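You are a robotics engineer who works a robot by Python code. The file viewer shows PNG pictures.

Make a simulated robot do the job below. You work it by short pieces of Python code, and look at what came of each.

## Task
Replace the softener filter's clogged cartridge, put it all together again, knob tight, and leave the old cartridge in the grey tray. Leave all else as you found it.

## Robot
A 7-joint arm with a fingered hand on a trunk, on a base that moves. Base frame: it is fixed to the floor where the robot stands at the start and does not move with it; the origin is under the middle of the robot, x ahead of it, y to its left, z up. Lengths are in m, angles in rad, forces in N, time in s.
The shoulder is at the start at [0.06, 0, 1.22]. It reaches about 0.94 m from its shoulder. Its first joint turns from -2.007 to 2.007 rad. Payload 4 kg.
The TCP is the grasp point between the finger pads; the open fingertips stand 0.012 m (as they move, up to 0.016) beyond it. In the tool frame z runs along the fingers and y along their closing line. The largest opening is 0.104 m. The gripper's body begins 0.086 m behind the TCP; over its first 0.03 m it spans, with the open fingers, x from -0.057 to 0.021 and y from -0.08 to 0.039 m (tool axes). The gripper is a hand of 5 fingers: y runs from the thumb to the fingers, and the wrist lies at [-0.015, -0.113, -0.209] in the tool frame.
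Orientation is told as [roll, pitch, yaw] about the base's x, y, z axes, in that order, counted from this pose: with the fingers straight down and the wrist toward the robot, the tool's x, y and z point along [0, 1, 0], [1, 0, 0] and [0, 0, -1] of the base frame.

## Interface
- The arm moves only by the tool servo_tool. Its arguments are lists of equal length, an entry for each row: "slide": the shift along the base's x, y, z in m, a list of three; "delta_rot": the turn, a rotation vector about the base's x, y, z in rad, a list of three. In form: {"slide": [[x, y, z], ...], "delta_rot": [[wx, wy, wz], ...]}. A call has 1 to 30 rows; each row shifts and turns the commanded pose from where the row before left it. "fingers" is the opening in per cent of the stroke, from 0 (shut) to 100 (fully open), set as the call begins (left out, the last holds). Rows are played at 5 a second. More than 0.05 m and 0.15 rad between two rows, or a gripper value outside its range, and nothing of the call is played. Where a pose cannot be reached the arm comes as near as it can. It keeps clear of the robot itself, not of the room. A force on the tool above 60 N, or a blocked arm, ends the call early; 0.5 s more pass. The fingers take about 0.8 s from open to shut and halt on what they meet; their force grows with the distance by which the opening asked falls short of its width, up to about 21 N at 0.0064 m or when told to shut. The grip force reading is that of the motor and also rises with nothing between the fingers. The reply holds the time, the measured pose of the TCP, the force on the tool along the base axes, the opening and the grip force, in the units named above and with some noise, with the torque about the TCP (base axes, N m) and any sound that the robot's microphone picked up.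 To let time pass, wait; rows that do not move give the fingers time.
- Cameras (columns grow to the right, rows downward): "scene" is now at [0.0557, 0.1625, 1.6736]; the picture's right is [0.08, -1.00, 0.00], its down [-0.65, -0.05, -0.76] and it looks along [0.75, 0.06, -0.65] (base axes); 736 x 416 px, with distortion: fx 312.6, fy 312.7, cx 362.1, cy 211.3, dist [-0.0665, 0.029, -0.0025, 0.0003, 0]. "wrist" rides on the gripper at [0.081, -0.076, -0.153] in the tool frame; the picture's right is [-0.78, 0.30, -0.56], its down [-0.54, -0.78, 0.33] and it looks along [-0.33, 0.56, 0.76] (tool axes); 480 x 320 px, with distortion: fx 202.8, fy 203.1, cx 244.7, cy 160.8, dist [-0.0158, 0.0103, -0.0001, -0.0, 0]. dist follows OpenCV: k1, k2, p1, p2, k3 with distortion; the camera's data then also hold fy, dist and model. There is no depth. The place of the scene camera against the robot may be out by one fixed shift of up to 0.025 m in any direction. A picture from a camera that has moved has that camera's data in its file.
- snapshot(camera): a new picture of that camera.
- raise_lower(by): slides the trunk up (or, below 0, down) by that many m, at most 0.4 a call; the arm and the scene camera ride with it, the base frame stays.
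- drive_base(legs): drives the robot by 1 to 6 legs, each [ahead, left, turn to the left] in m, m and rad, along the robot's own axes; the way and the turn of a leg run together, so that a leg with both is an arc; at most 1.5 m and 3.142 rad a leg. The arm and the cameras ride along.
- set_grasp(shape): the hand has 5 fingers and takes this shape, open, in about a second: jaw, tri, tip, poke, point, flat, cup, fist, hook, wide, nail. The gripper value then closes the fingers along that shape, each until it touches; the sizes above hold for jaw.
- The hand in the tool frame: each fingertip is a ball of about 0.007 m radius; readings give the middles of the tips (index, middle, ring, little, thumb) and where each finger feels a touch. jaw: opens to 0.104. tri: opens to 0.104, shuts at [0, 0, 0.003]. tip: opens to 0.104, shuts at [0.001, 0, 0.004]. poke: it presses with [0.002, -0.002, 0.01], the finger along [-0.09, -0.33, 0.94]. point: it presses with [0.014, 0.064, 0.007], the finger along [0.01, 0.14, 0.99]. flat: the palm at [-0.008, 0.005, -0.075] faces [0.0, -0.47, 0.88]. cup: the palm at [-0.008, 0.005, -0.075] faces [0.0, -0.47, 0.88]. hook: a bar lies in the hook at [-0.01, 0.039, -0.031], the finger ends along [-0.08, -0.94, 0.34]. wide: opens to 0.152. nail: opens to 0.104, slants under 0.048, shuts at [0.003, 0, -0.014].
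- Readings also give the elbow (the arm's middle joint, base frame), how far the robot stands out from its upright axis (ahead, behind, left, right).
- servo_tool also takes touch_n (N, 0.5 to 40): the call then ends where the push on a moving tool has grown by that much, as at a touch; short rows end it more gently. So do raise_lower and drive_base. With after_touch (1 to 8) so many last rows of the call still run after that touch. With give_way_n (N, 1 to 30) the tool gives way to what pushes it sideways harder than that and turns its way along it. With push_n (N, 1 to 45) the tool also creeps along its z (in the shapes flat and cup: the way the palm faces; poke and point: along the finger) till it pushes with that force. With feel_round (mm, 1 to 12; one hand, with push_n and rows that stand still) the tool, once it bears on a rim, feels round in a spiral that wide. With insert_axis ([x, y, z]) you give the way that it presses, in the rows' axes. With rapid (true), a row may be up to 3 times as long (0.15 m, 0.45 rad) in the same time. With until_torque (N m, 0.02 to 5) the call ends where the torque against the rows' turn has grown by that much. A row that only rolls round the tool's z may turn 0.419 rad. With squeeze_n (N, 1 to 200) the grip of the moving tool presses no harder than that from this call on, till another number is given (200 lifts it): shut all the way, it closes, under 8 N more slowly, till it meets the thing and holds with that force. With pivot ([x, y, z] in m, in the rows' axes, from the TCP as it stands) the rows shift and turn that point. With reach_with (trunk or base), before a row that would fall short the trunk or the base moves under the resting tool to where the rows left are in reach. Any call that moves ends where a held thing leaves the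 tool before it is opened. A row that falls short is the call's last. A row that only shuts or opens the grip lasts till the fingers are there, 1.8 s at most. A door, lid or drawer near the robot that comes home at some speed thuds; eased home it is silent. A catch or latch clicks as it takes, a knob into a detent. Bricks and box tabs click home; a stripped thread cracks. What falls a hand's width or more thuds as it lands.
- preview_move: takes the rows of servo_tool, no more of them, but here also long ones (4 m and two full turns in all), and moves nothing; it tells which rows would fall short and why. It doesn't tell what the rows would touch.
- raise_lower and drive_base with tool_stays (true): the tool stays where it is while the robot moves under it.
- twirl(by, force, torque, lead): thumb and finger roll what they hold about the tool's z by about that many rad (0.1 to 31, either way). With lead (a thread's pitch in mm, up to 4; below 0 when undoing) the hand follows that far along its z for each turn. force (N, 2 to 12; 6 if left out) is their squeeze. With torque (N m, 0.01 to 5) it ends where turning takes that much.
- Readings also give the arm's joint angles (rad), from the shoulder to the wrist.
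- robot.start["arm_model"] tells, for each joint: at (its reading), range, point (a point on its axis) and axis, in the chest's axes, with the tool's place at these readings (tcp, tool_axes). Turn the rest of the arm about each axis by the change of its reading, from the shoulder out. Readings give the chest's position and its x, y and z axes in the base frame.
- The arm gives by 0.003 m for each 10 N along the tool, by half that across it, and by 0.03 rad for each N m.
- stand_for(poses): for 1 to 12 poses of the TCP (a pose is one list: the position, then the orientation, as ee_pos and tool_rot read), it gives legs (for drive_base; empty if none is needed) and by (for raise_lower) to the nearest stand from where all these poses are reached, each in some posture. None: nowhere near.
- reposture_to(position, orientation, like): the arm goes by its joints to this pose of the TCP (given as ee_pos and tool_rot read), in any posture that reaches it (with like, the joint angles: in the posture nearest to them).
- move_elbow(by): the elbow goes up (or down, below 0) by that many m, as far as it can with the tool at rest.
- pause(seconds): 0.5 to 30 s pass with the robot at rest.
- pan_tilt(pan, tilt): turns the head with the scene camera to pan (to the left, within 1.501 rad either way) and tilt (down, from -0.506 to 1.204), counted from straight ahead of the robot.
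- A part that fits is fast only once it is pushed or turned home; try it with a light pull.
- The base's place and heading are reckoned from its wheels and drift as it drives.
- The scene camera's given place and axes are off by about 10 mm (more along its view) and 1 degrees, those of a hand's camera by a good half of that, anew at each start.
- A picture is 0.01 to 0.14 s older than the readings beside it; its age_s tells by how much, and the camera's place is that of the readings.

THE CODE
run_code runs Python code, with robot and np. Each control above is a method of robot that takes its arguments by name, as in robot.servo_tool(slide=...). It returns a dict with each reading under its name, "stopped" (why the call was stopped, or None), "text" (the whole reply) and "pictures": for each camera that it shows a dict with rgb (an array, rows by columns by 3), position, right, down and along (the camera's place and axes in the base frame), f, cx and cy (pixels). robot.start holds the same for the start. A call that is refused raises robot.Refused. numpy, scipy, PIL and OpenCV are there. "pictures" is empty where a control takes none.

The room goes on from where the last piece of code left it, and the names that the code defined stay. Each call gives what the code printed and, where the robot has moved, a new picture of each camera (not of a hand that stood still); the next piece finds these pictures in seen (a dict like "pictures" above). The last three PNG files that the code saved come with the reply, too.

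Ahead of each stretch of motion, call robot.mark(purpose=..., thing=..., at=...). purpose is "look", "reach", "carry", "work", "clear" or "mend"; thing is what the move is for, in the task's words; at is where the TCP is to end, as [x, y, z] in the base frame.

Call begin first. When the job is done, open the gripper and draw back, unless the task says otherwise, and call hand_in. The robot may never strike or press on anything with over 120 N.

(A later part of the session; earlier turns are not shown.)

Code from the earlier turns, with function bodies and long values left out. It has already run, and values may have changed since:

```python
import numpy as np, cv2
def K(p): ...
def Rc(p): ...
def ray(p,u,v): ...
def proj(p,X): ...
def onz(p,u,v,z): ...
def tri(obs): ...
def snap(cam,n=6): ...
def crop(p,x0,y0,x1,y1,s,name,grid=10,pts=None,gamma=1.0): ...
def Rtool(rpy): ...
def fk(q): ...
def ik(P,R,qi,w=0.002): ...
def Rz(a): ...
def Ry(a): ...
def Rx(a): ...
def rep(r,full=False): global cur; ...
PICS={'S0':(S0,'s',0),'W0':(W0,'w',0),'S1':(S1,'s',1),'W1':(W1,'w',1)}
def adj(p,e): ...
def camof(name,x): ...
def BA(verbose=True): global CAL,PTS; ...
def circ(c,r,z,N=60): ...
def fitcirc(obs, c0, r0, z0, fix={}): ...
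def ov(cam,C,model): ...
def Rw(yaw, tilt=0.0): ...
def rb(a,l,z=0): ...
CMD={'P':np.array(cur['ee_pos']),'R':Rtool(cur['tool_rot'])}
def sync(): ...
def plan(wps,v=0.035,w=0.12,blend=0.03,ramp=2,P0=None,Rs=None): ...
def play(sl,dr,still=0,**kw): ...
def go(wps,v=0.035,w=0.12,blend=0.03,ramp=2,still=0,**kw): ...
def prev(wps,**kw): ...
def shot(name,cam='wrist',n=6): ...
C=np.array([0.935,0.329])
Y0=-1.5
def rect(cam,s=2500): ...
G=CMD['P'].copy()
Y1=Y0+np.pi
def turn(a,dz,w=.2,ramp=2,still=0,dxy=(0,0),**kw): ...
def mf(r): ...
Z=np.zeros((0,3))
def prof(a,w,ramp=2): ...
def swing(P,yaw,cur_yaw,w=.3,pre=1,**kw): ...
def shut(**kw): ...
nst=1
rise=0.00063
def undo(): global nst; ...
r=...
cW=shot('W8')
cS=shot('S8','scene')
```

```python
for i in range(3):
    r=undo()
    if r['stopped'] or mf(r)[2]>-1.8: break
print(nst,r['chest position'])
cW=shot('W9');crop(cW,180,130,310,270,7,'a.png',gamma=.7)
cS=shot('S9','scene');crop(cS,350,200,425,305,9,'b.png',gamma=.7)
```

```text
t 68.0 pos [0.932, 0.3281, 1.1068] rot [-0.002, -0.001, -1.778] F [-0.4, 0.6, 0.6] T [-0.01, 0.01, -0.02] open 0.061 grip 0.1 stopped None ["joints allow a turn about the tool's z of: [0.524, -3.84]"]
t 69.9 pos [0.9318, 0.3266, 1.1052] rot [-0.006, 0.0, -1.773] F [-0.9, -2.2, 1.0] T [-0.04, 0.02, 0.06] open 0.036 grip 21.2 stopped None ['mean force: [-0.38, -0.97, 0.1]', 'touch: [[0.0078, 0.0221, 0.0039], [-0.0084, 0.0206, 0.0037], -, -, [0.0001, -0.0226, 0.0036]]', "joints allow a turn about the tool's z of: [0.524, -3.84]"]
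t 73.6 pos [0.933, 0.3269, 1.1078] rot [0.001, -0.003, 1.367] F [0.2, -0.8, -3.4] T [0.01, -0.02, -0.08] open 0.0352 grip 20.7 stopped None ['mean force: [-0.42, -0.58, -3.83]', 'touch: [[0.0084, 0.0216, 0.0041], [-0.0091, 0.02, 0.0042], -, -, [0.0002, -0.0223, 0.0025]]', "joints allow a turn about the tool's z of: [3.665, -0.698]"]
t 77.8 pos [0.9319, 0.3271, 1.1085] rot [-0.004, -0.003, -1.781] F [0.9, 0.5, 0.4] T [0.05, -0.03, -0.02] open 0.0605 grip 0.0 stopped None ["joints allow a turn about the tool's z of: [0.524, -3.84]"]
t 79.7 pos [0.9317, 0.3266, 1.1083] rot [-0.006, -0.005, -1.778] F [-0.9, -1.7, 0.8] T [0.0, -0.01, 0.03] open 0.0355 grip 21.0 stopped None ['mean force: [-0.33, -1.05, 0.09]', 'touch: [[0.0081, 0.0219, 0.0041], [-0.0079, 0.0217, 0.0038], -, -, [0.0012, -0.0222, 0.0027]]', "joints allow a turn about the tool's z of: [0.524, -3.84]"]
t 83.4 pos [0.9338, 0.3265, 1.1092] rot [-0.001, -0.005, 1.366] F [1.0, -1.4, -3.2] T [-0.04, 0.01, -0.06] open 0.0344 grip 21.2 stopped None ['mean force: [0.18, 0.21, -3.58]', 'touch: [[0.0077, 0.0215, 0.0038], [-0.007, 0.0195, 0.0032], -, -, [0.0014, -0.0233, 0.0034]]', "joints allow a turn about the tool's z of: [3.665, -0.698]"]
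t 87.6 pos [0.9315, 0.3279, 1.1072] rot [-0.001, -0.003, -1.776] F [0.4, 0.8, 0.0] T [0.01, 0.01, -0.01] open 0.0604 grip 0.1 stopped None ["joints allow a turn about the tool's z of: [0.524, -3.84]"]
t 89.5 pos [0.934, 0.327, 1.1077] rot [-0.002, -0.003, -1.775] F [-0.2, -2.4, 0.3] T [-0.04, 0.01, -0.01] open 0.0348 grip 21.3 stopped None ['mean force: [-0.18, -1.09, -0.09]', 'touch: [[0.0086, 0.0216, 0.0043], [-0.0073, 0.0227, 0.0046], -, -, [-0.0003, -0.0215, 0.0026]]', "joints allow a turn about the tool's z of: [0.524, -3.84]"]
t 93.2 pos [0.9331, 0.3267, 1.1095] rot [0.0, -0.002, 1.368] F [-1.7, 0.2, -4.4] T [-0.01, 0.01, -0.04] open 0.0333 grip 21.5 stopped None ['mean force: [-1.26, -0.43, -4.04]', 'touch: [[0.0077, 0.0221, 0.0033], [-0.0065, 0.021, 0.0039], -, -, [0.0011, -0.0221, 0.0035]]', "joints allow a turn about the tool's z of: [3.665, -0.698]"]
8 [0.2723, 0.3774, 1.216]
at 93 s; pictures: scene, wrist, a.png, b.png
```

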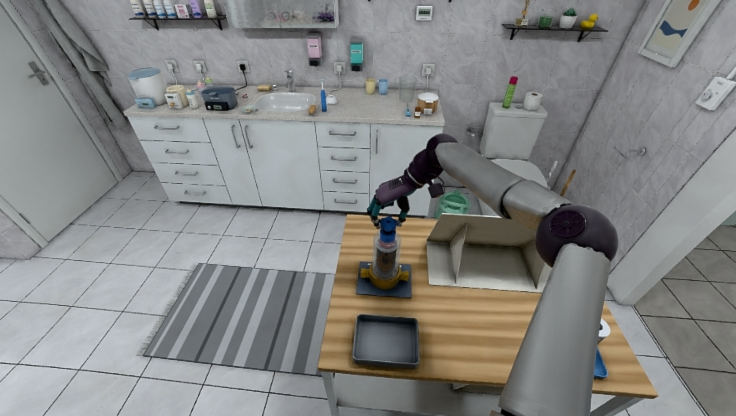

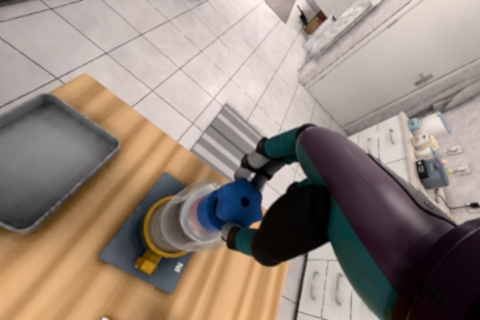

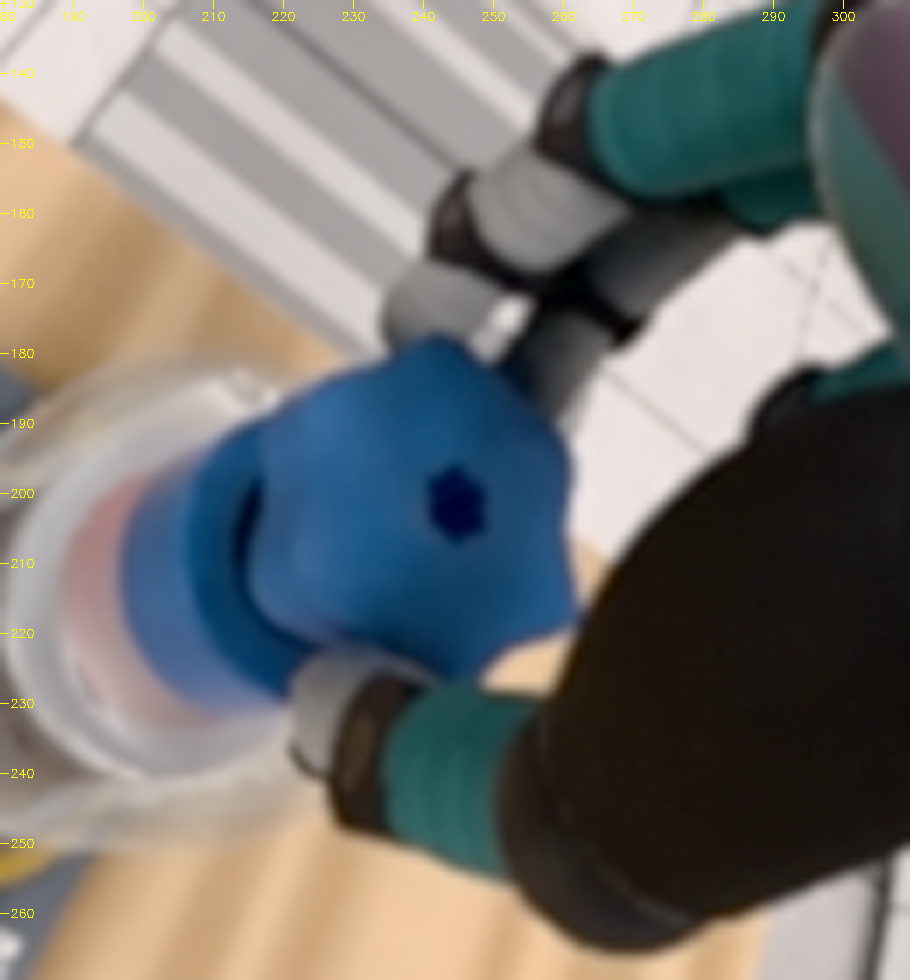

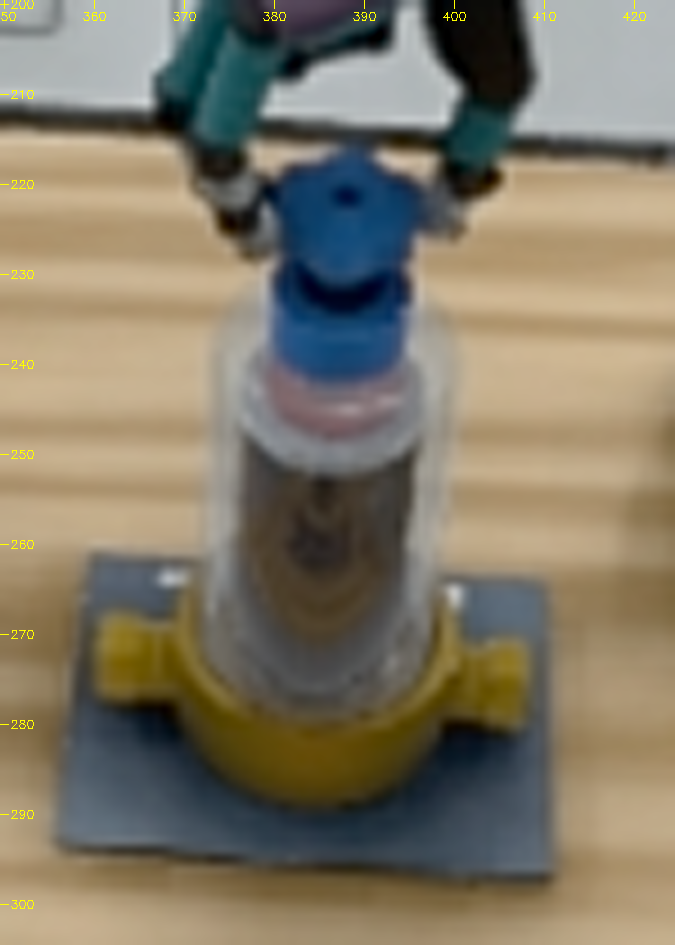

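```python
YC=Y1
def undo(y0=-1.62):
    global nst,YC
    swing(G+[0,0.0003,rise*nst],y0,YC,fingers=58)
    r=shut()
    r=turn(np.pi+.02,.003,w=.25,dxy=(.0006,-.0003),still=3);nst+=1;YC=y0+np.pi+.02
    return r
for i in range(3):
    r=undo()
    if r['stopped'] or mf(r)[2]>-1.8: break
print(nst,r['chest position'])
cW=shot('W10');crop(cW,180,130,310,270,7,'a.png',gamma=.7)
cS=shot('S10','scene');crop(cS,350,200,425,305,9,'b.png',gamma=.7)
```

```text
t 98.0 pos [0.9332, 0.3276, 1.1088] rot [0.0, -0.006, -1.896] F [-0.3, 0.1, 0.1] T [0.05, -0.01, 0.01] open 0.0608 grip 0.1 stopped None ["joints allow a turn about the tool's z of: [0.524, -4.014]"]
t 99.9 pos [0.932, 0.3271, 1.107] rot [0.0, -0.006, -1.894] F [-1.5, -2.2, -0.3] T [-0.02, -0.02, 0.02] open 0.0359 grip 21.1 stopped None ['mean force: [-0.61, -0.74, 0.05]', 'touch: [[0.0075, 0.0205, 0.0046], [-0.0073, 0.0212, 0.004], -, -, [0.0007, -0.0232, 0.0031]]', "joints allow a turn about the tool's z of: [0.524, -4.014]"]
t 103.6 pos [0.9338, 0.3278, 1.1126] rot [-0.003, -0.003, 1.265] F [0.5, -0.4, 0.1] T [0.01, 0.0, 0.0] open 0.0348 grip 21.1 stopped None ['mean force: [-0.56, -0.55, -0.36]', 'touch: [[0.0088, 0.0207, 0.0035], [-0.0071, 0.0215, 0.0053], -, -, [0.0016, -0.0235, 0.003]]', "joints allow a turn about the tool's z of: [3.665, -0.698]"]
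9 [0.2723, 0.3775, 1.2175]
at 104 s; pictures: scene, wrist, a.png, b.png
```

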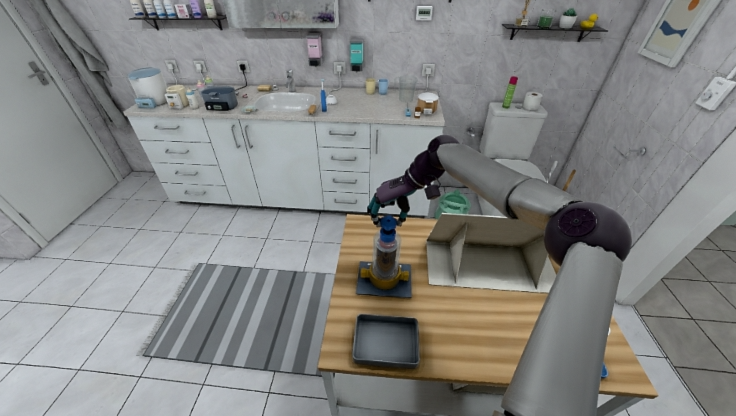

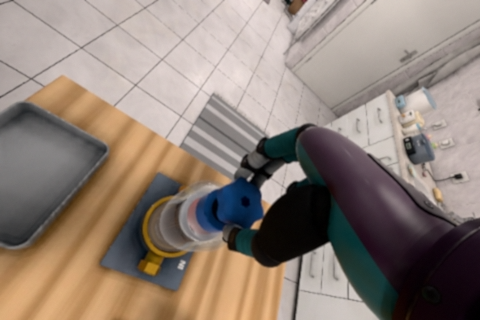

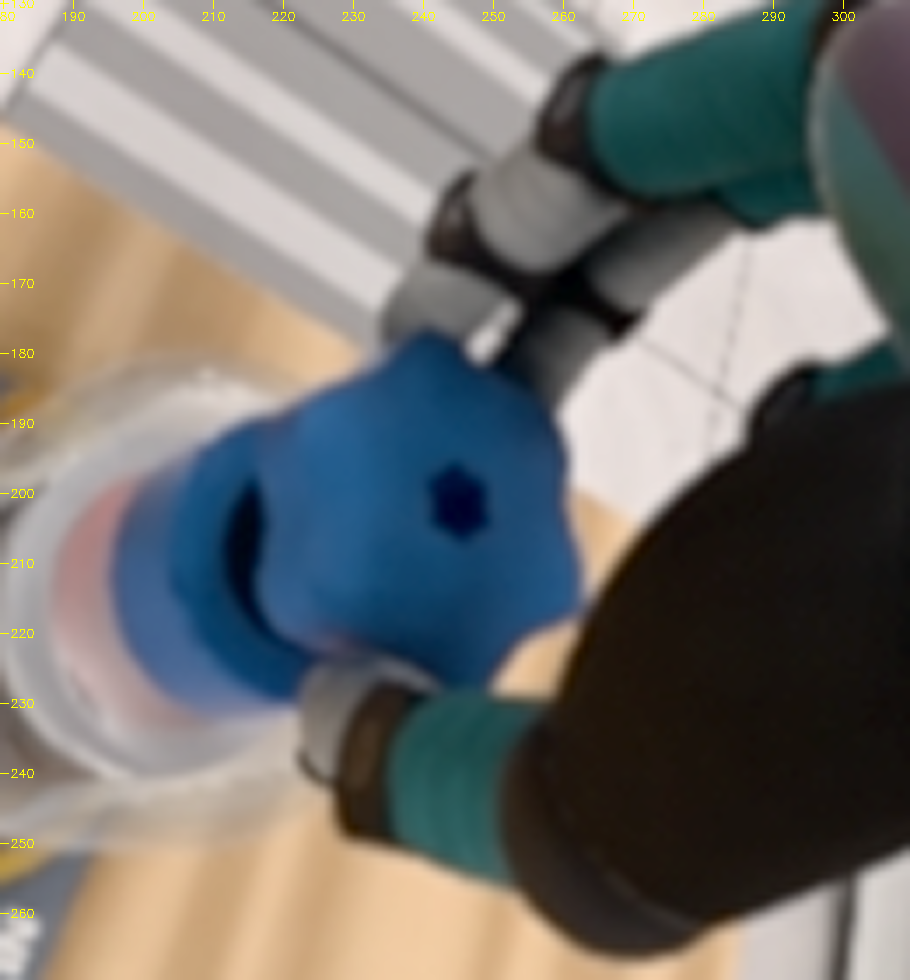

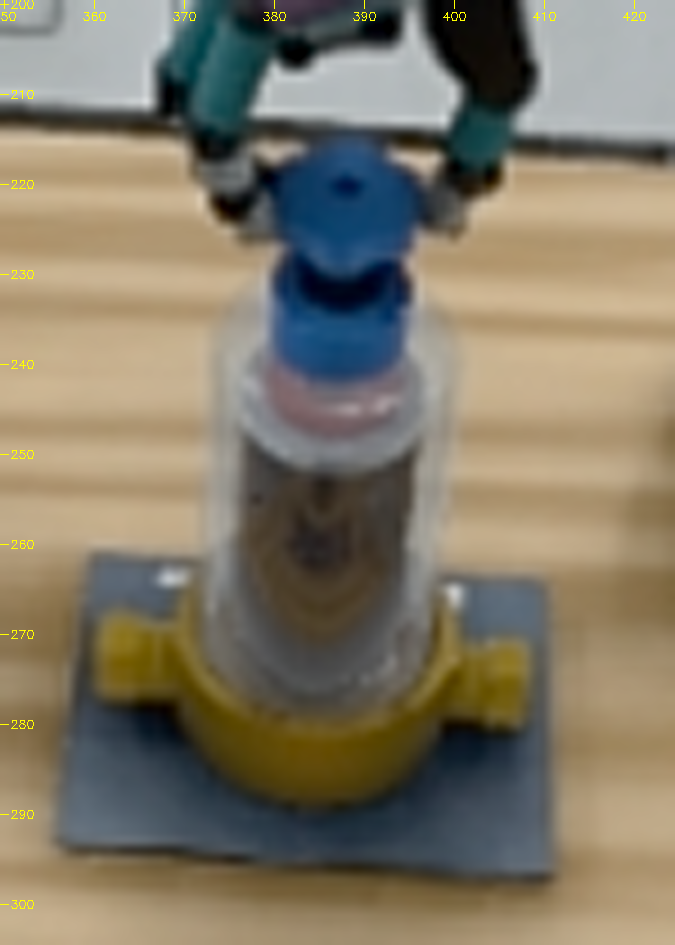

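```python
KOFF=(CMD['P'].copy(),CMD['R'].copy(),YC);print(KOFF)
robot.mark(purpose='carry',thing='knob',at=[float(x) for x in np.r_[C+rb(-0.13,-0.2)[:2],0.885]])
r=go([(CMD['P']+[0,0,.04],None)],v=.012,ramp=2)
cW=shot('W11',n=10);crop(cW,150,150,280,280,8,'a.png',gamma=.7)
cS=shot('S11','scene',10);crop(cS,360,190,415,265,13,'b.png',gamma=.7)
```

```text
(array([0.9331, 0.3279, 1.113 ]), array([[-0.9502,  0.3115, -0.    ],
       [ 0.3115,  0.9502, -0.    ],
       [ 0.    ,  0.    , -1.    ]]), 1.541592653589793)
t 105.4 pos [0.9328, 0.3277, 1.1534] rot [-0.003, -0.003, 1.263] F [0.0, -0.6, 0.4] T [0.02, -0.02, 0.0] open 0.0348 grip 20.9 stopped None ['touch: [[0.008, 0.0216, 0.0043], [-0.0067, 0.0195, 0.0037], -, -, [0.0017, -0.0217, 0.0029]]', "joints allow a turn about the tool's z of: [3.491, -0.698]"]
at 105 s; pictures: scene, wrist, a.png, b.png
```

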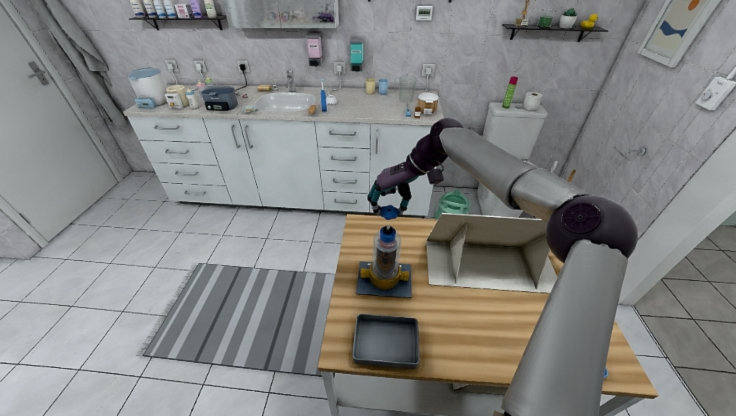

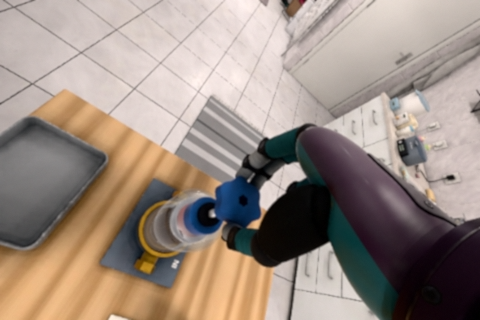

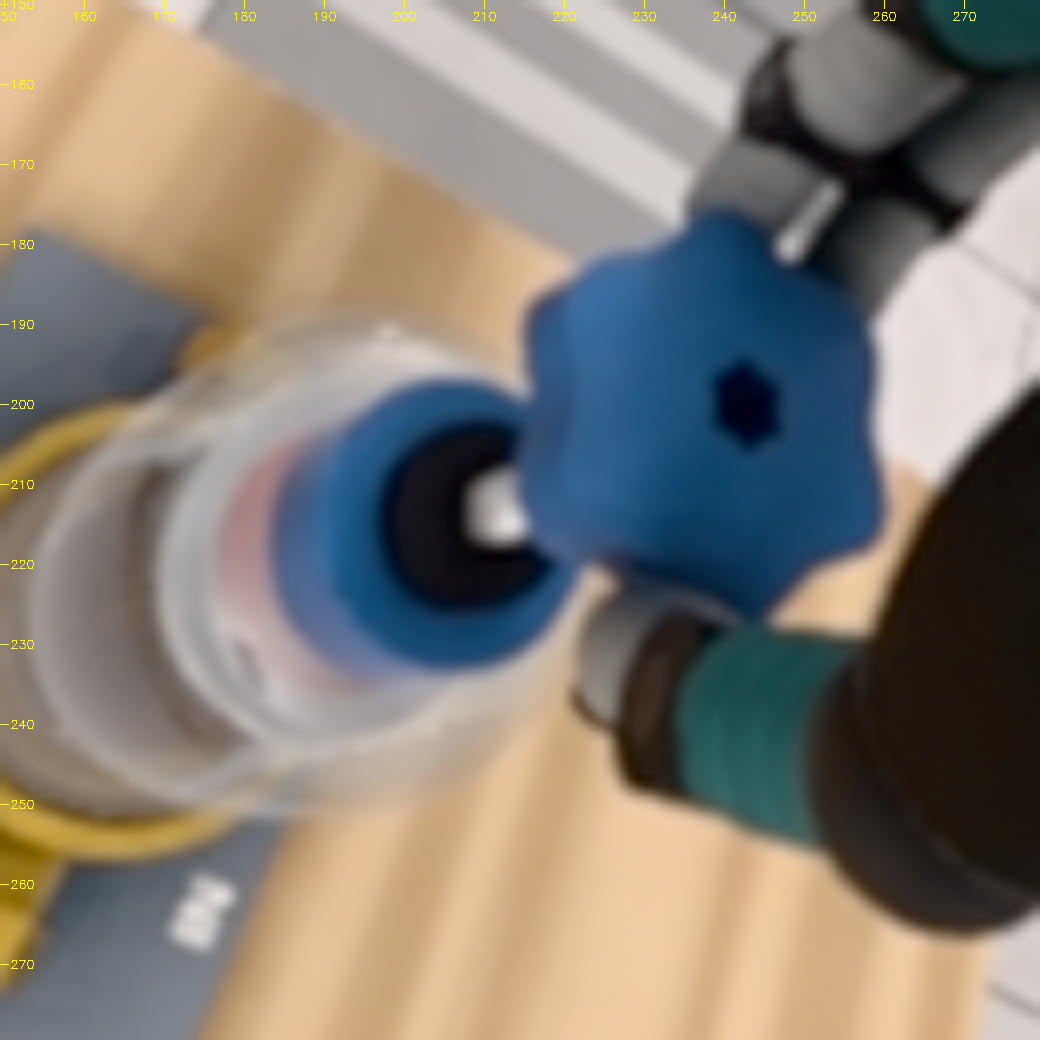

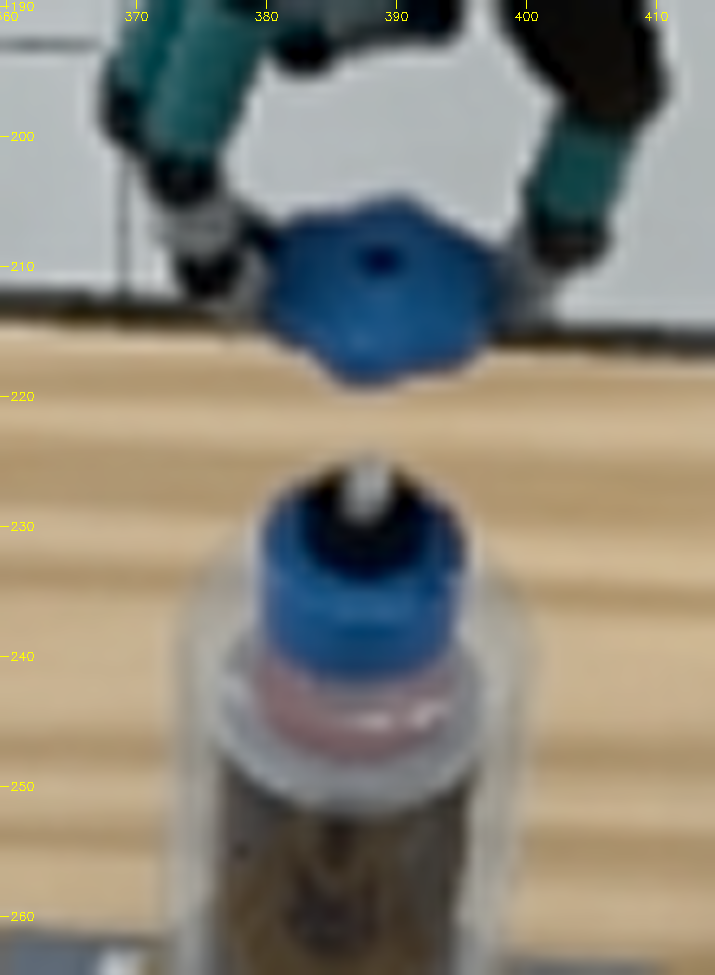

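```python
cW=shot('W11',n=24)
crop(cW,178,190,228,240,20,'a.png',gamma=.45,grid=5)
AX0=np.array([0.9325,0.3278])
def hz(cam,u,v,c=AX0):
    d=ray(cam,u,v);p=cam['position'];s=((c-p[:2])@d[:2])/(d[:2]@d[:2]);X=p+s*d;return X
def fitaxis(cam,uvs,c=AX0,r0=.02,z0=1.08):
    x,e=fitcirc([(cam,np.array(uvs,float))],c,r0,z0,fix={0:c[0],1:c[1]});return x[2:].round(4),round(e,2)
print('neck top',fitaxis(cW,[(189.7,215),(191,207),(196,200.5),(205,197),(212,197.8),(191.5,223),(196,229.5),(204,233),(212,231.5),(219,225)]))
print('neck bot',fitaxis(cW,[(183.2,218),(184.5,210),(184.5,225),(189,231),(196,234.5)],z0=1.06))
print('washer',fitaxis(cW,[(197,214),(199,207.5),(204,203),(210,202),(198.5,221),(203,225),(209,226),(215,223.5)],r0=.013))
print('red',fitaxis(cW,[(176.8,219),(178,211),(183,205),(178,226),(183,233),(190,236.3)],z0=1.03))
print('cart',fitaxis(cW,[(169,221),(170.5,212),(176,203),(171,230),(177,238),(186,242.5),(196,242.5)],r0=.028,z0=1.02))
print('brass',fitaxis(cW,[(150,204),(160,200.5),(150,252),(160,256.5),(170,256.5),(178,253.3)],r0=.047,z0=.91))
print('rod base',hz(cW,210,213.3),'scene rod top',hz(cS,387.8,225.7),'base',hz(cS,387.3,228.5))
```

```text
neck top (array([0.0208, 1.0741]), np.float64(0.21))
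neck bot (array([0.0216, 1.0546]), np.float64(0.1))
washer (array([0.0138, 1.0787]), np.float64(0.22))
red (array([0.023 , 1.0346]), np.float64(0.26))
cart (array([0.0305, 1.0279]), np.float64(0.2))
brass (array([0.0491, 0.916 ]), np.float64(0.7))
rod base [0.9325 0.3278 1.0835] scene rod top [0.9325 0.3277 1.0968] base [0.9327 0.3285 1.0863]
at 105 s; pictures: a.png
```

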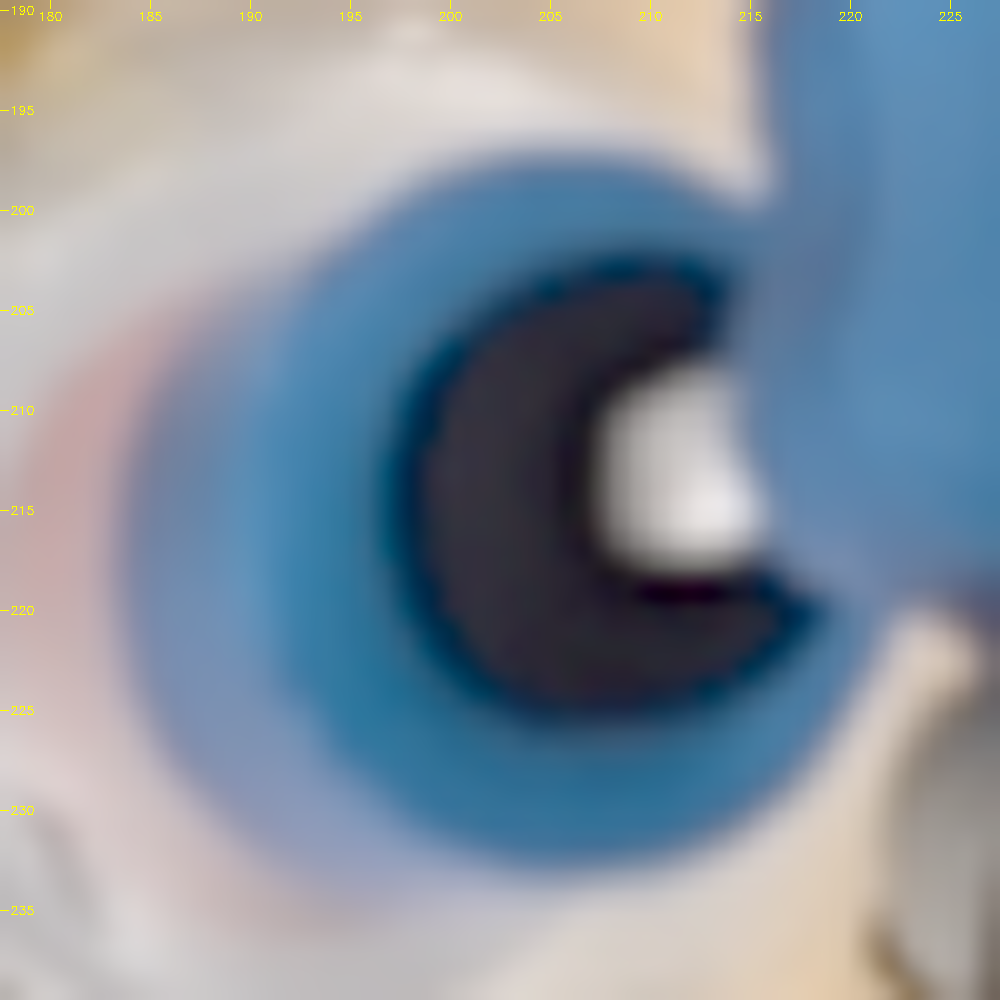

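```python
CF=np.array([0.9325,0.3278,0.])
def at(a,l,z): return CF+rb(a,l,z)
KT=at(-0.20,-0.19,0.883);YK=0.8
wps=[(at(-0.10,-0.08,1.145),Rw(1.2)),(KT+[0,0,.07],Rw(YK)),(KT+[0,0,.014],Rw(YK))]
prev(wps)
robot.mark(purpose='carry',thing='knob',at=KT.round(3).tolist())
r=go(wps,v=.035)
if not r['stopped']:
    r=go([(KT-[0,0,.012],None)],v=.003,ramp=0,touch_n=2)
cW=shot('W12');crop(cW,180,130,310,270,7,'a.png',gamma=.7)
cS=shot('S12','scene');u,v=proj(cS,KT)[0].astype(int);crop(cS,u-35,v-45,u+35,v+30,11,'b.png',gamma=.7)
```

```text
15 every row is in reach
fingertips at the last pose, as now bent (base frame): [[0.705, 0.222, 0.892], [0.711, 0.207, 0.892], [0.695, 0.178, 0.961], [0.7, 0.167, 0.967], [0.663, 0.189, 0.893]]
t 109.6 pos [0.6871, 0.2011, 0.8952] rot [0.0, -0.002, 0.527] F [-0.4, 0.2, -0.6] T [0.0, 0.01, 0.01] open 0.0339 grip 20.9 stopped None ['touch: [[0.0073, 0.0221, 0.0037], [-0.007, 0.0197, 0.004], -, -, [0.0005, -0.0219, 0.0031]]', "joints allow a turn about the tool's z of: [6.283, -3.142]"]
t 111.8 pos [0.6852, 0.2015, 0.8785] rot [0.0, -0.004, 0.527] F [0.7, 0.3, -0.3] T [-0.03, -0.03, 0.0] open 0.0347 grip 21.3 stopped stopped in row 8: the force on the tool changed by as much as was asked; the commanded pose now lies on the row's line, as far along as the tool got ['touch: [[0.0085, 0.0208, 0.0026], [-0.0072, 0.0199, 0.0042], -, -, [0.0011, -0.0232, 0.0035]]', "joints allow a turn about the tool's z of: [6.283, -3.142]", "stopped in row 8: the force on the tool changed by as much as was asked; the commanded pose now lies on the row's line, as far along as the tool got"]
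at 112 s; pictures: scene, wrist, a.png, b.png
```

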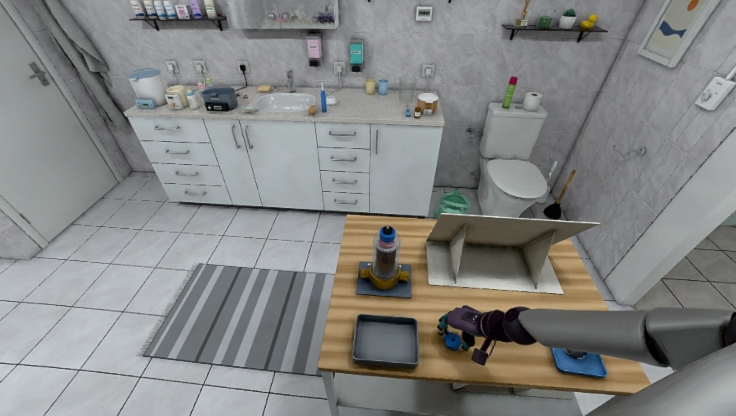

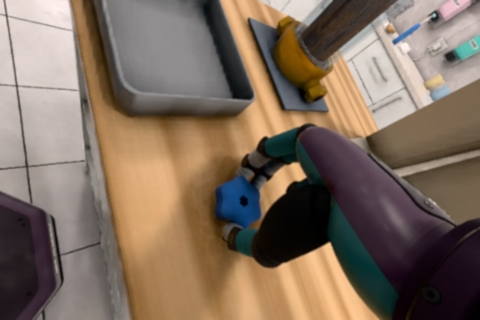

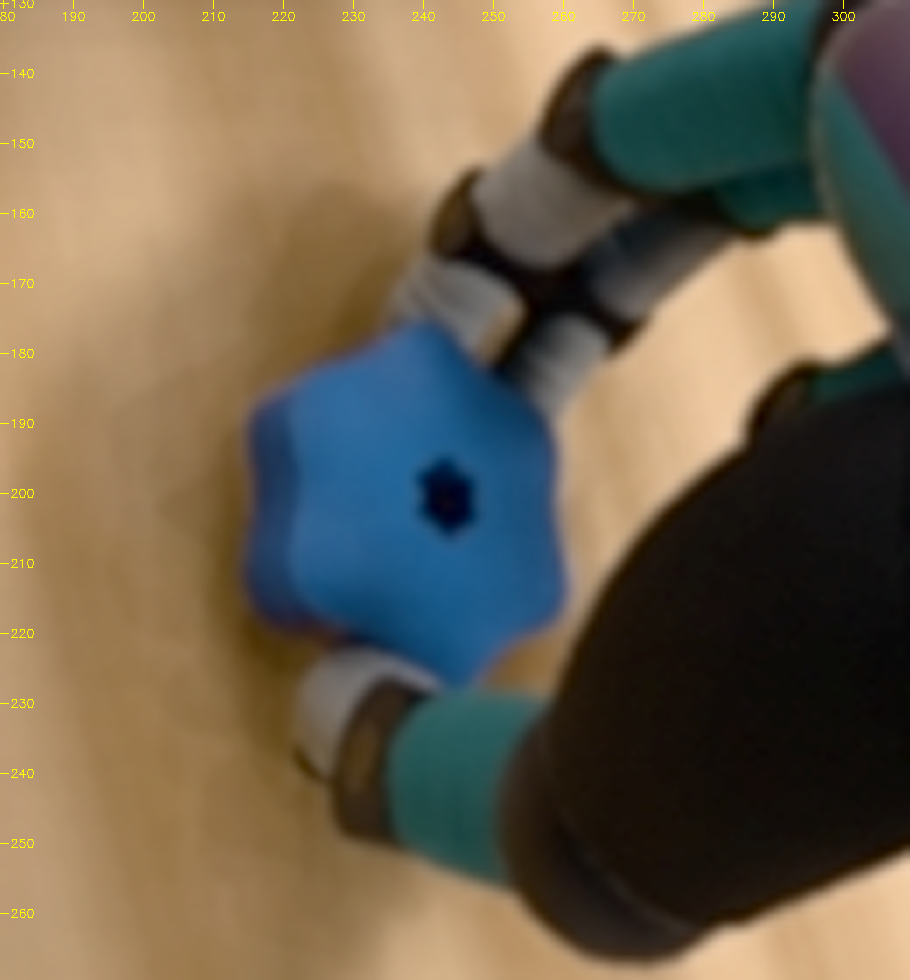

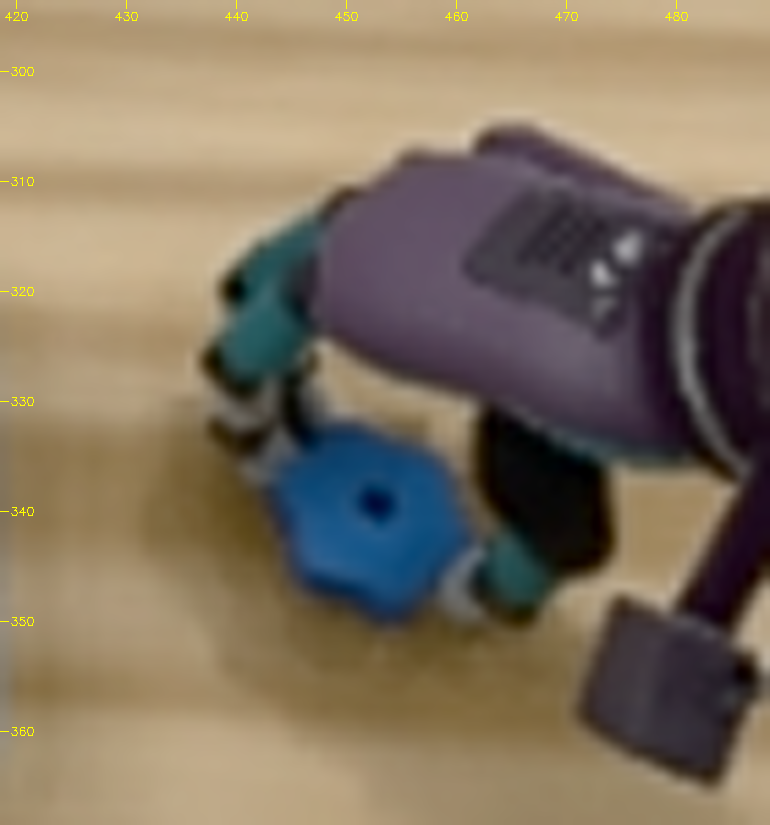

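```python
KT=np.array(cur['ee_pos']);CMD['R']=Rw(YK);KTpic=cW
robot.mark(purpose='clear',thing='knob',at=(KT+[0,0,.05]).round(3).tolist())
r=play(Z,Z,still=1,fingers=58)
YB=0.6
robot.mark(purpose='reach',thing='bowl',at=[0.9325,0.3278,1.068])
r=go([(KT+[0,0,.07],None),(at(-0.09,-0.09,1.135),Rw(YB)),(at(0,0,1.12),Rw(YB))],v=.04,fingers=62)
cW=shot('W13',n=12);crop(cW,170,165,270,265,10,'a.png',gamma=.6)
cS=shot('S13','scene');u,v=proj(cS,KT)[0].astype(int);crop(cS,350,190,480,370,5,'b.png',gamma=.8)
```

```text
t 113.2 pos [0.6852, 0.2014, 0.8785] rot [0.0, -0.002, 0.527] F [0.1, -0.2, 0.7] T [0.02, 0.01, -0.02] open 0.0599 grip 0.1 stopped None ['mean force: [-0.1, -0.28, 0.21]', "joints allow a turn about the tool's z of: [6.283, -3.142]"]
t 116.6 pos [0.9355, 0.3271, 1.1206] rot [-0.003, 0.005, 0.322] F [0.1, -0.3, -0.5] T [-0.03, 0.03, 0.01] open 0.0627 grip 0.1 stopped None ["joints allow a turn about the tool's z of: [2.618, -1.745]"]
at 117 s; pictures: scene, wrist, a.png, b.png
```

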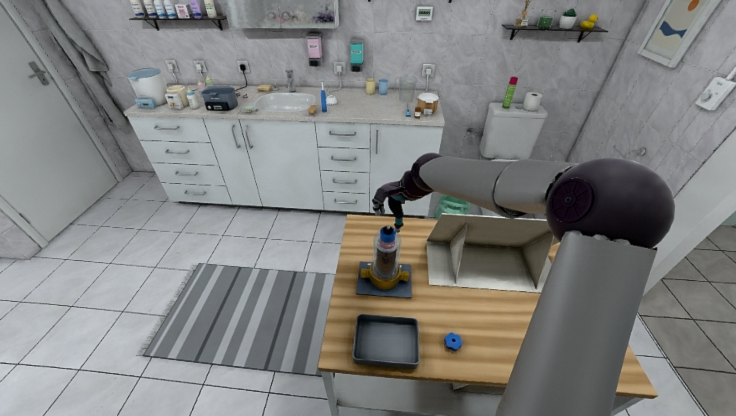

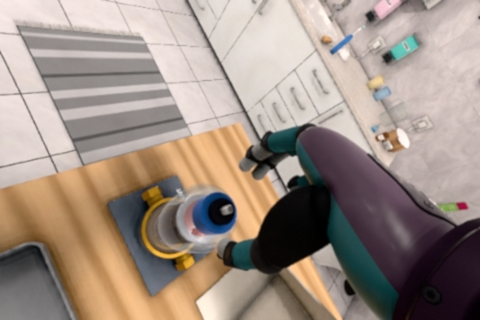

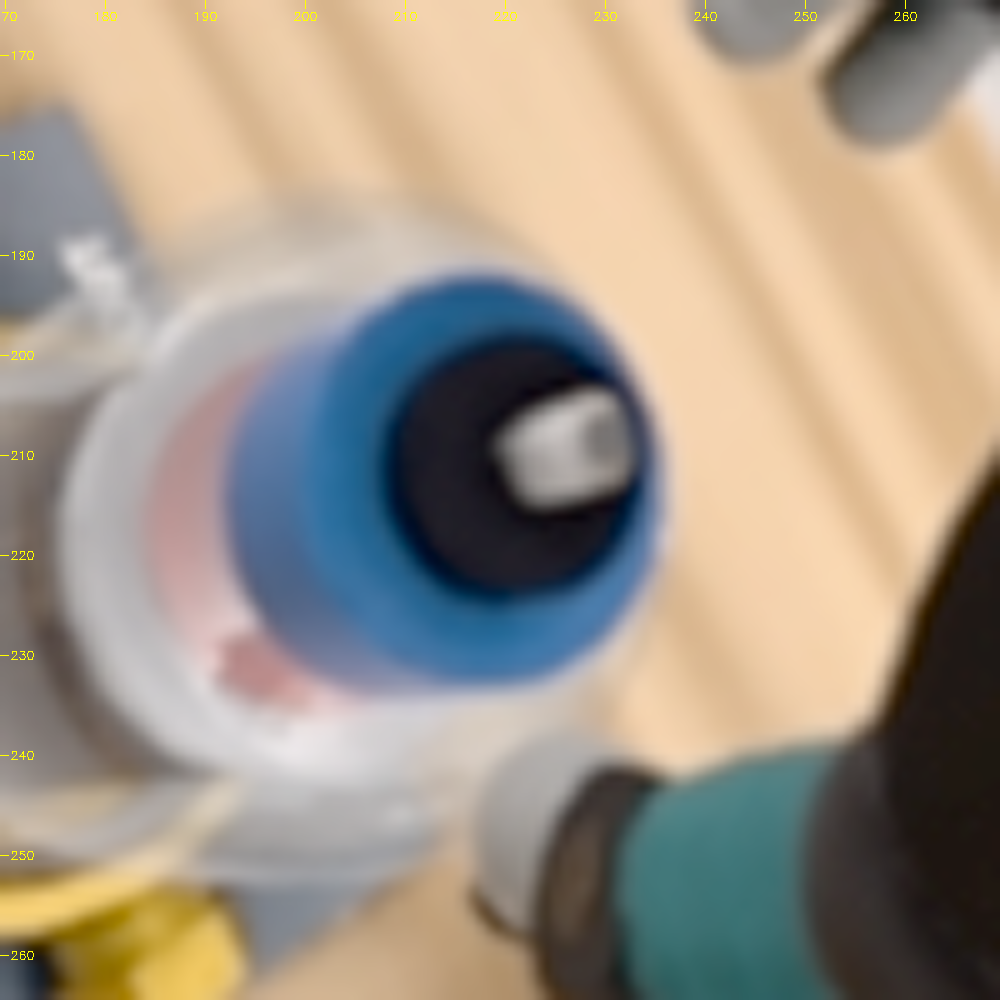

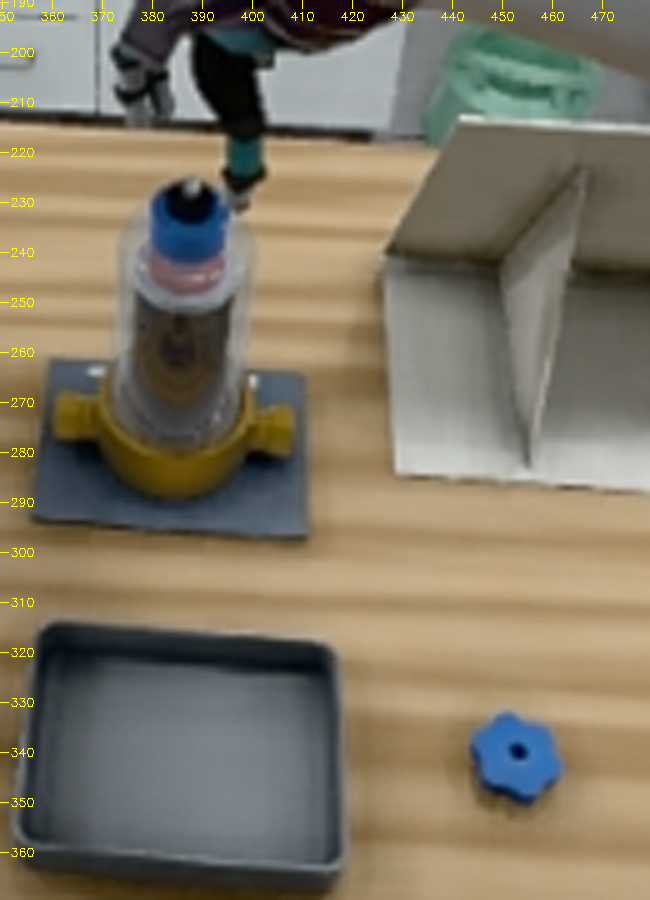

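```python
pW=robot.start['pictures']['wrist'];Rt0=Rtool(robot.start['tool_rot'])
CAMR=Rt0.T@Rc(pW);CAMP=Rt0.T@(pW['position']-np.array(robot.start['ee_pos']));print(CAMP)
def tcp_of(name):
    p=PICS[name][0];R=Rc(p)@CAMR.T;return p['position']-R@CAMP,R
print(tcp_of('W13')[0],CMD['P'])
for k in ('W4','W6','W10','W11','W12'): print(k,tcp_of(k)[0])
cW=camof('W13',CAL)
nt=[(200.3,213),(202,203),(208,194.5),(217,191.8),(226,194.7),(233,203),(235.8,213),(234,223),(228,230.5),(219,233.3),(209,230.5),(202.5,223)]
for z in (1.072,1.076,1.080): print(fitcirc([(cW,np.array(nt))],AX0,.02,z,fix={3:z}))
print('axis fit',fitaxis(cW,nt))
wt=[(208,211),(210,203),(215,198.7),(221,197.3),(228,200),(233,208),(231,219),(226,223),(219,224.8),(212,221.5)]
print(fitaxis(cW,wt,r0=.013))
print('rod top',hz(cW,229.7,208.5), tri([(cW,229.7,208.5),(camof('S11',CAL),387.8,225.7)]))
print(fitaxis(cW,[(192,215),(194,205),(194,224),(199,231),(207,234.3)],z0=1.06))
```

```text
[ 0.0821 -0.0786 -0.1521]
[0.9367 0.3269 1.1204] [0.9325 0.3278 1.12  ]
W4 [0.9305 0.326  1.1055]
W6 [0.9357 0.3277 1.1076]
W10 [0.9349 0.3289 1.113 ]
W11 [0.9341 0.3294 1.1524]
W12 [0.6884 0.2011 0.8793]
(array([0.9336, 0.3256, 0.0216, 1.072 ]), np.float64(0.27201644583256257))
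(array([0.9318, 0.3268, 0.0211, 1.076 ]), np.float64(0.2723118464846993))
(array([0.9299, 0.3279, 0.0207, 1.08  ]), np.float64(0.2723164640663037))
axis fit (array([0.0212, 1.0758]), np.float64(0.82))
(array([0.0142, 1.0808]), np.float64(0.54))
rod top [0.932  0.3269 1.0984] (array([0.9328, 0.3269, 1.0966]), [array([-0.5, -0.4]), array([ 0.2, -0.1])])
(array([0.0227, 1.0585]), np.float64(0.38))
at 117 s; pictures: none, as the robot has not moved
```

```python
CMD['P'][:2]+=at(-0.20,-0.19,0)[:2]-KT[:2];KT[:2]=at(-0.20,-0.19,0)[:2]
BG=np.array([0.9317,0.3273,1.071])
r=go([(BG,None)],v=.02,ramp=1)
r=shut()
cW=shot('W14',n=10);crop(cW,180,150,290,260,9,'a.png',gamma=.6);print(tcp_of('W14')[0])
robot.mark(purpose='carry',thing='bowl',at=at(-0.10,-0.32,1.03).round(3).tolist())
r=go([(BG+[0,0,.008],None)],v=.003,ramp=1,still=3)
cW=shot('W15',n=10);crop(cW,180,150,290,260,9,'b.png',gamma=.6);print(tcp_of('W15')[0])
```

```text
t 117.9 pos [0.9301, 0.3255, 1.0719] rot [-0.001, 0.004, 0.322] F [0.5, 0.0, -0.4] T [-0.03, -0.03, 0.01] open 0.0627 grip 0.1 stopped None ["joints allow a turn about the tool's z of: [2.793, -1.745]"]
t 119.5 pos [0.9312, 0.3262, 1.0714] rot [-0.003, 0.004, 0.322] F [1.6, 0.7, -0.1] T [0.05, 0.0, 0.02] open 0.0368 grip 21.1 stopped None ['mean force: [0.3, 0.09, 0.09]', 'touch: [[0.0081, 0.0209, 0.0043], [-0.0074, 0.02, 0.0039], -, -, [0.001, -0.0214, 0.003]]', "joints allow a turn about the tool's z of: [2.793, -1.745]"]
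[0.9329 0.3265 1.0721]
t 121.1 pos [0.9316, 0.326, 1.0771] rot [-0.001, 0.005, 0.322] F [0.7, -0.4, -1.8] T [0.0, -0.01, 0.02] open 0.0341 grip 21.1 stopped None ['mean force: [0.06, 0.4, -2.07]', 'touch: [[0.0083, 0.0211, 0.0035], [-0.007, 0.0203, 0.0037], -, -, [-0.0008, -0.0214, 0.0035]]', "joints allow a turn about the tool's z of: [2.793, -1.745]"]
[0.9343 0.3267 1.0779]
at 121 s; pictures: scene, wrist, a.png, b.png
```

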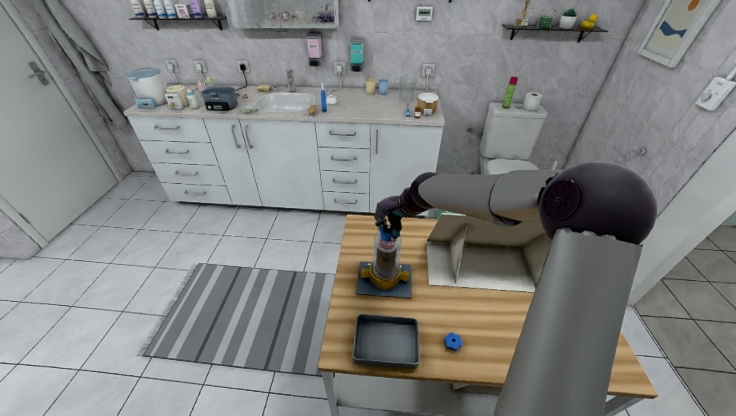

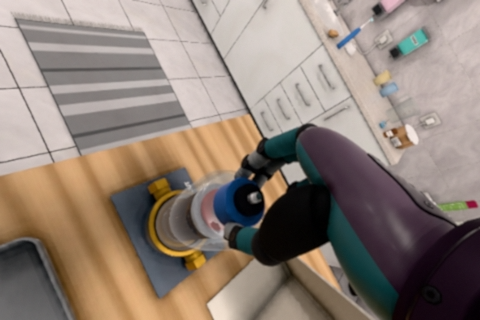

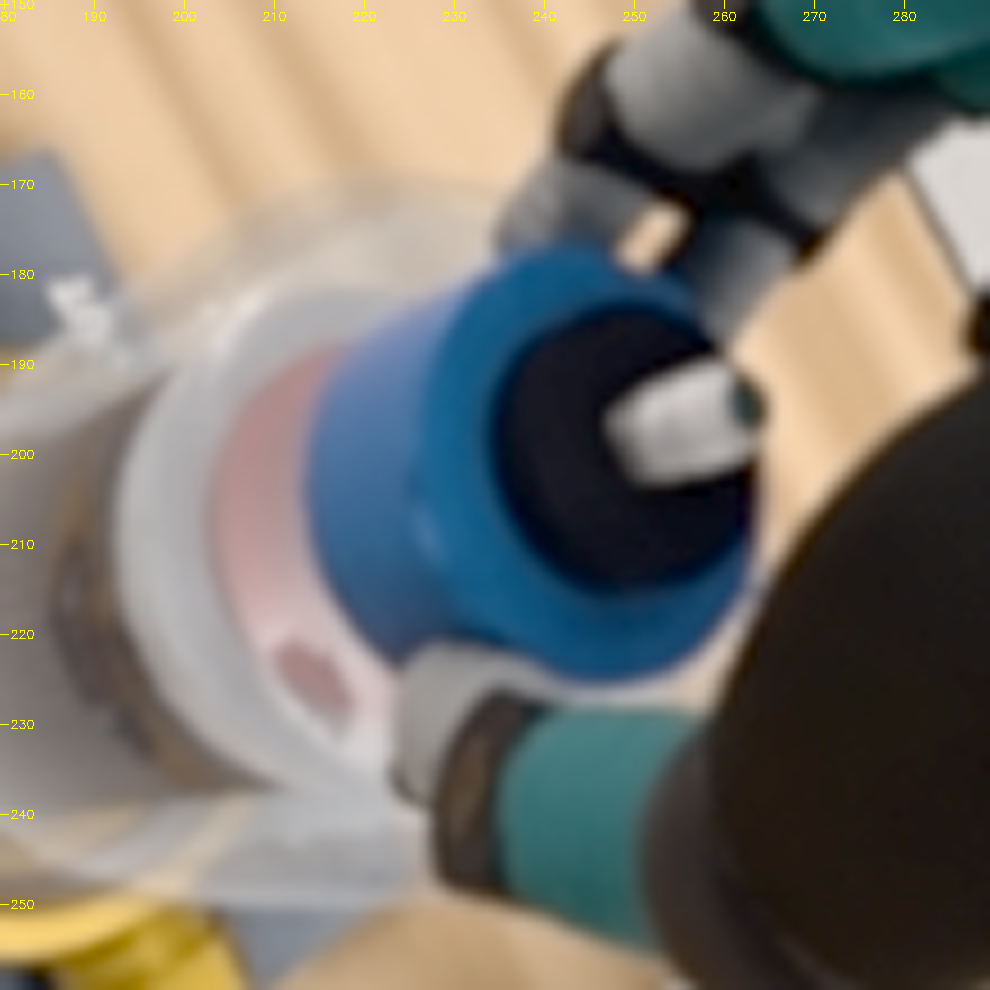

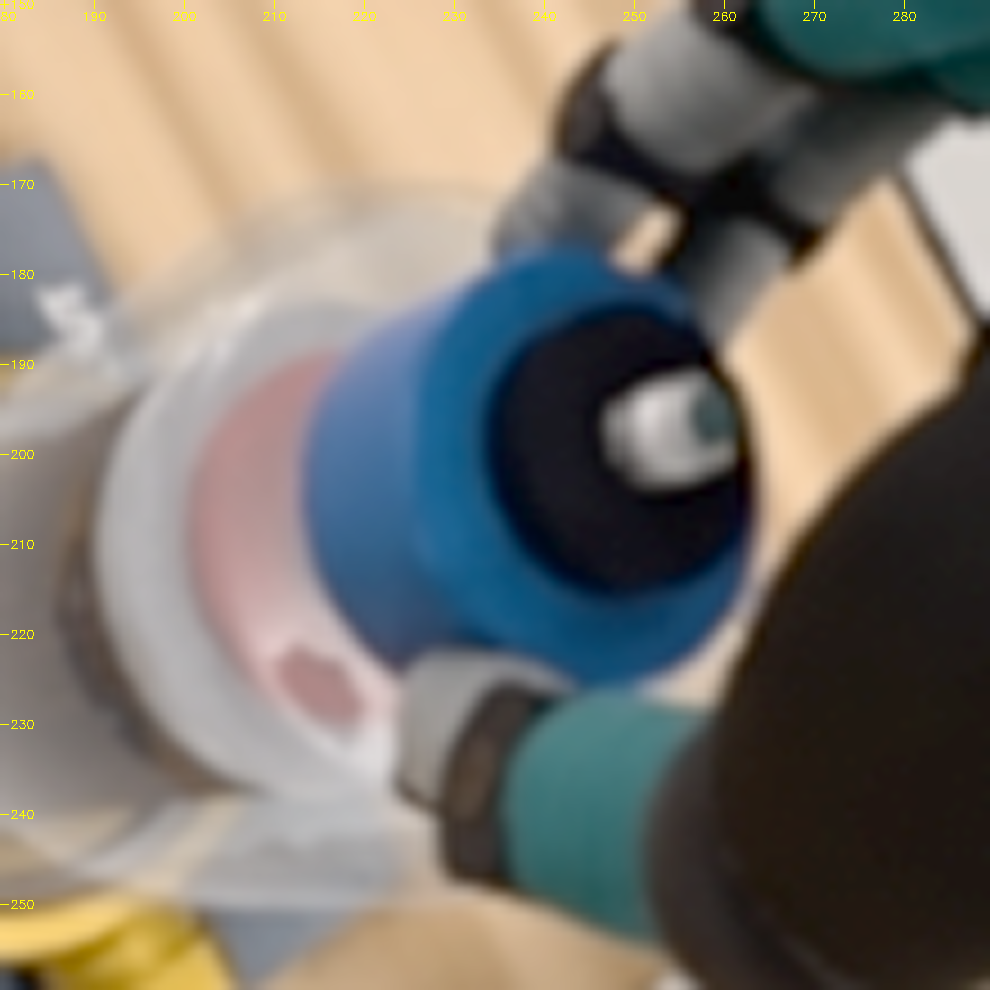

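```python
dz=[.003,.005,.006,.008,.011,.015,.02,.025,.028,.028,.025,.02,.012,.005]
print(sum(dz))
sl=np.array([[0,0,d] for d in dz]);print(robot.preview_move(slide=sl.tolist(),delta_rot=np.zeros_like(sl).tolist())['text'])
r=play(sl,np.zeros_like(sl))
cW=shot('W16',n=16);crop(cW,130,150,290,280,7,'a.png',gamma=.7);print(tcp_of('W16')[0])
crop(cW,220,170,270,230,16,'c.png',gamma=.5,grid=5)
cS=shot('S16','scene',16);crop(cS,355,140,425,300,7,'b.png',gamma=.8)
```

```text
0.211
every row is in reach
fingertips at the last pose, as now bent (base frame): [[0.952, 0.343, 1.285], [0.958, 0.326, 1.285], [0.935, 0.302, 1.354], [0.937, 0.29, 1.359], [0.907, 0.318, 1.286]]
t 124.4 pos [0.9328, 0.3283, 1.2879] rot [-0.003, 0.004, 0.322] F [0.5, 0.4, -2.3] T [-0.04, 0.01, -0.02] open 0.0337 grip 21.1 stopped None ['touch: [[0.0082, 0.021, 0.0039], [-0.0073, 0.02, 0.0037], -, -, [0.0012, -0.0212, 0.0035]]', "joints allow a turn about the tool's z of: [2.094, -1.222]"]
[0.9341 0.3286 1.2895]
at 124 s; pictures: scene, wrist, a.png, c.png, b.png
```

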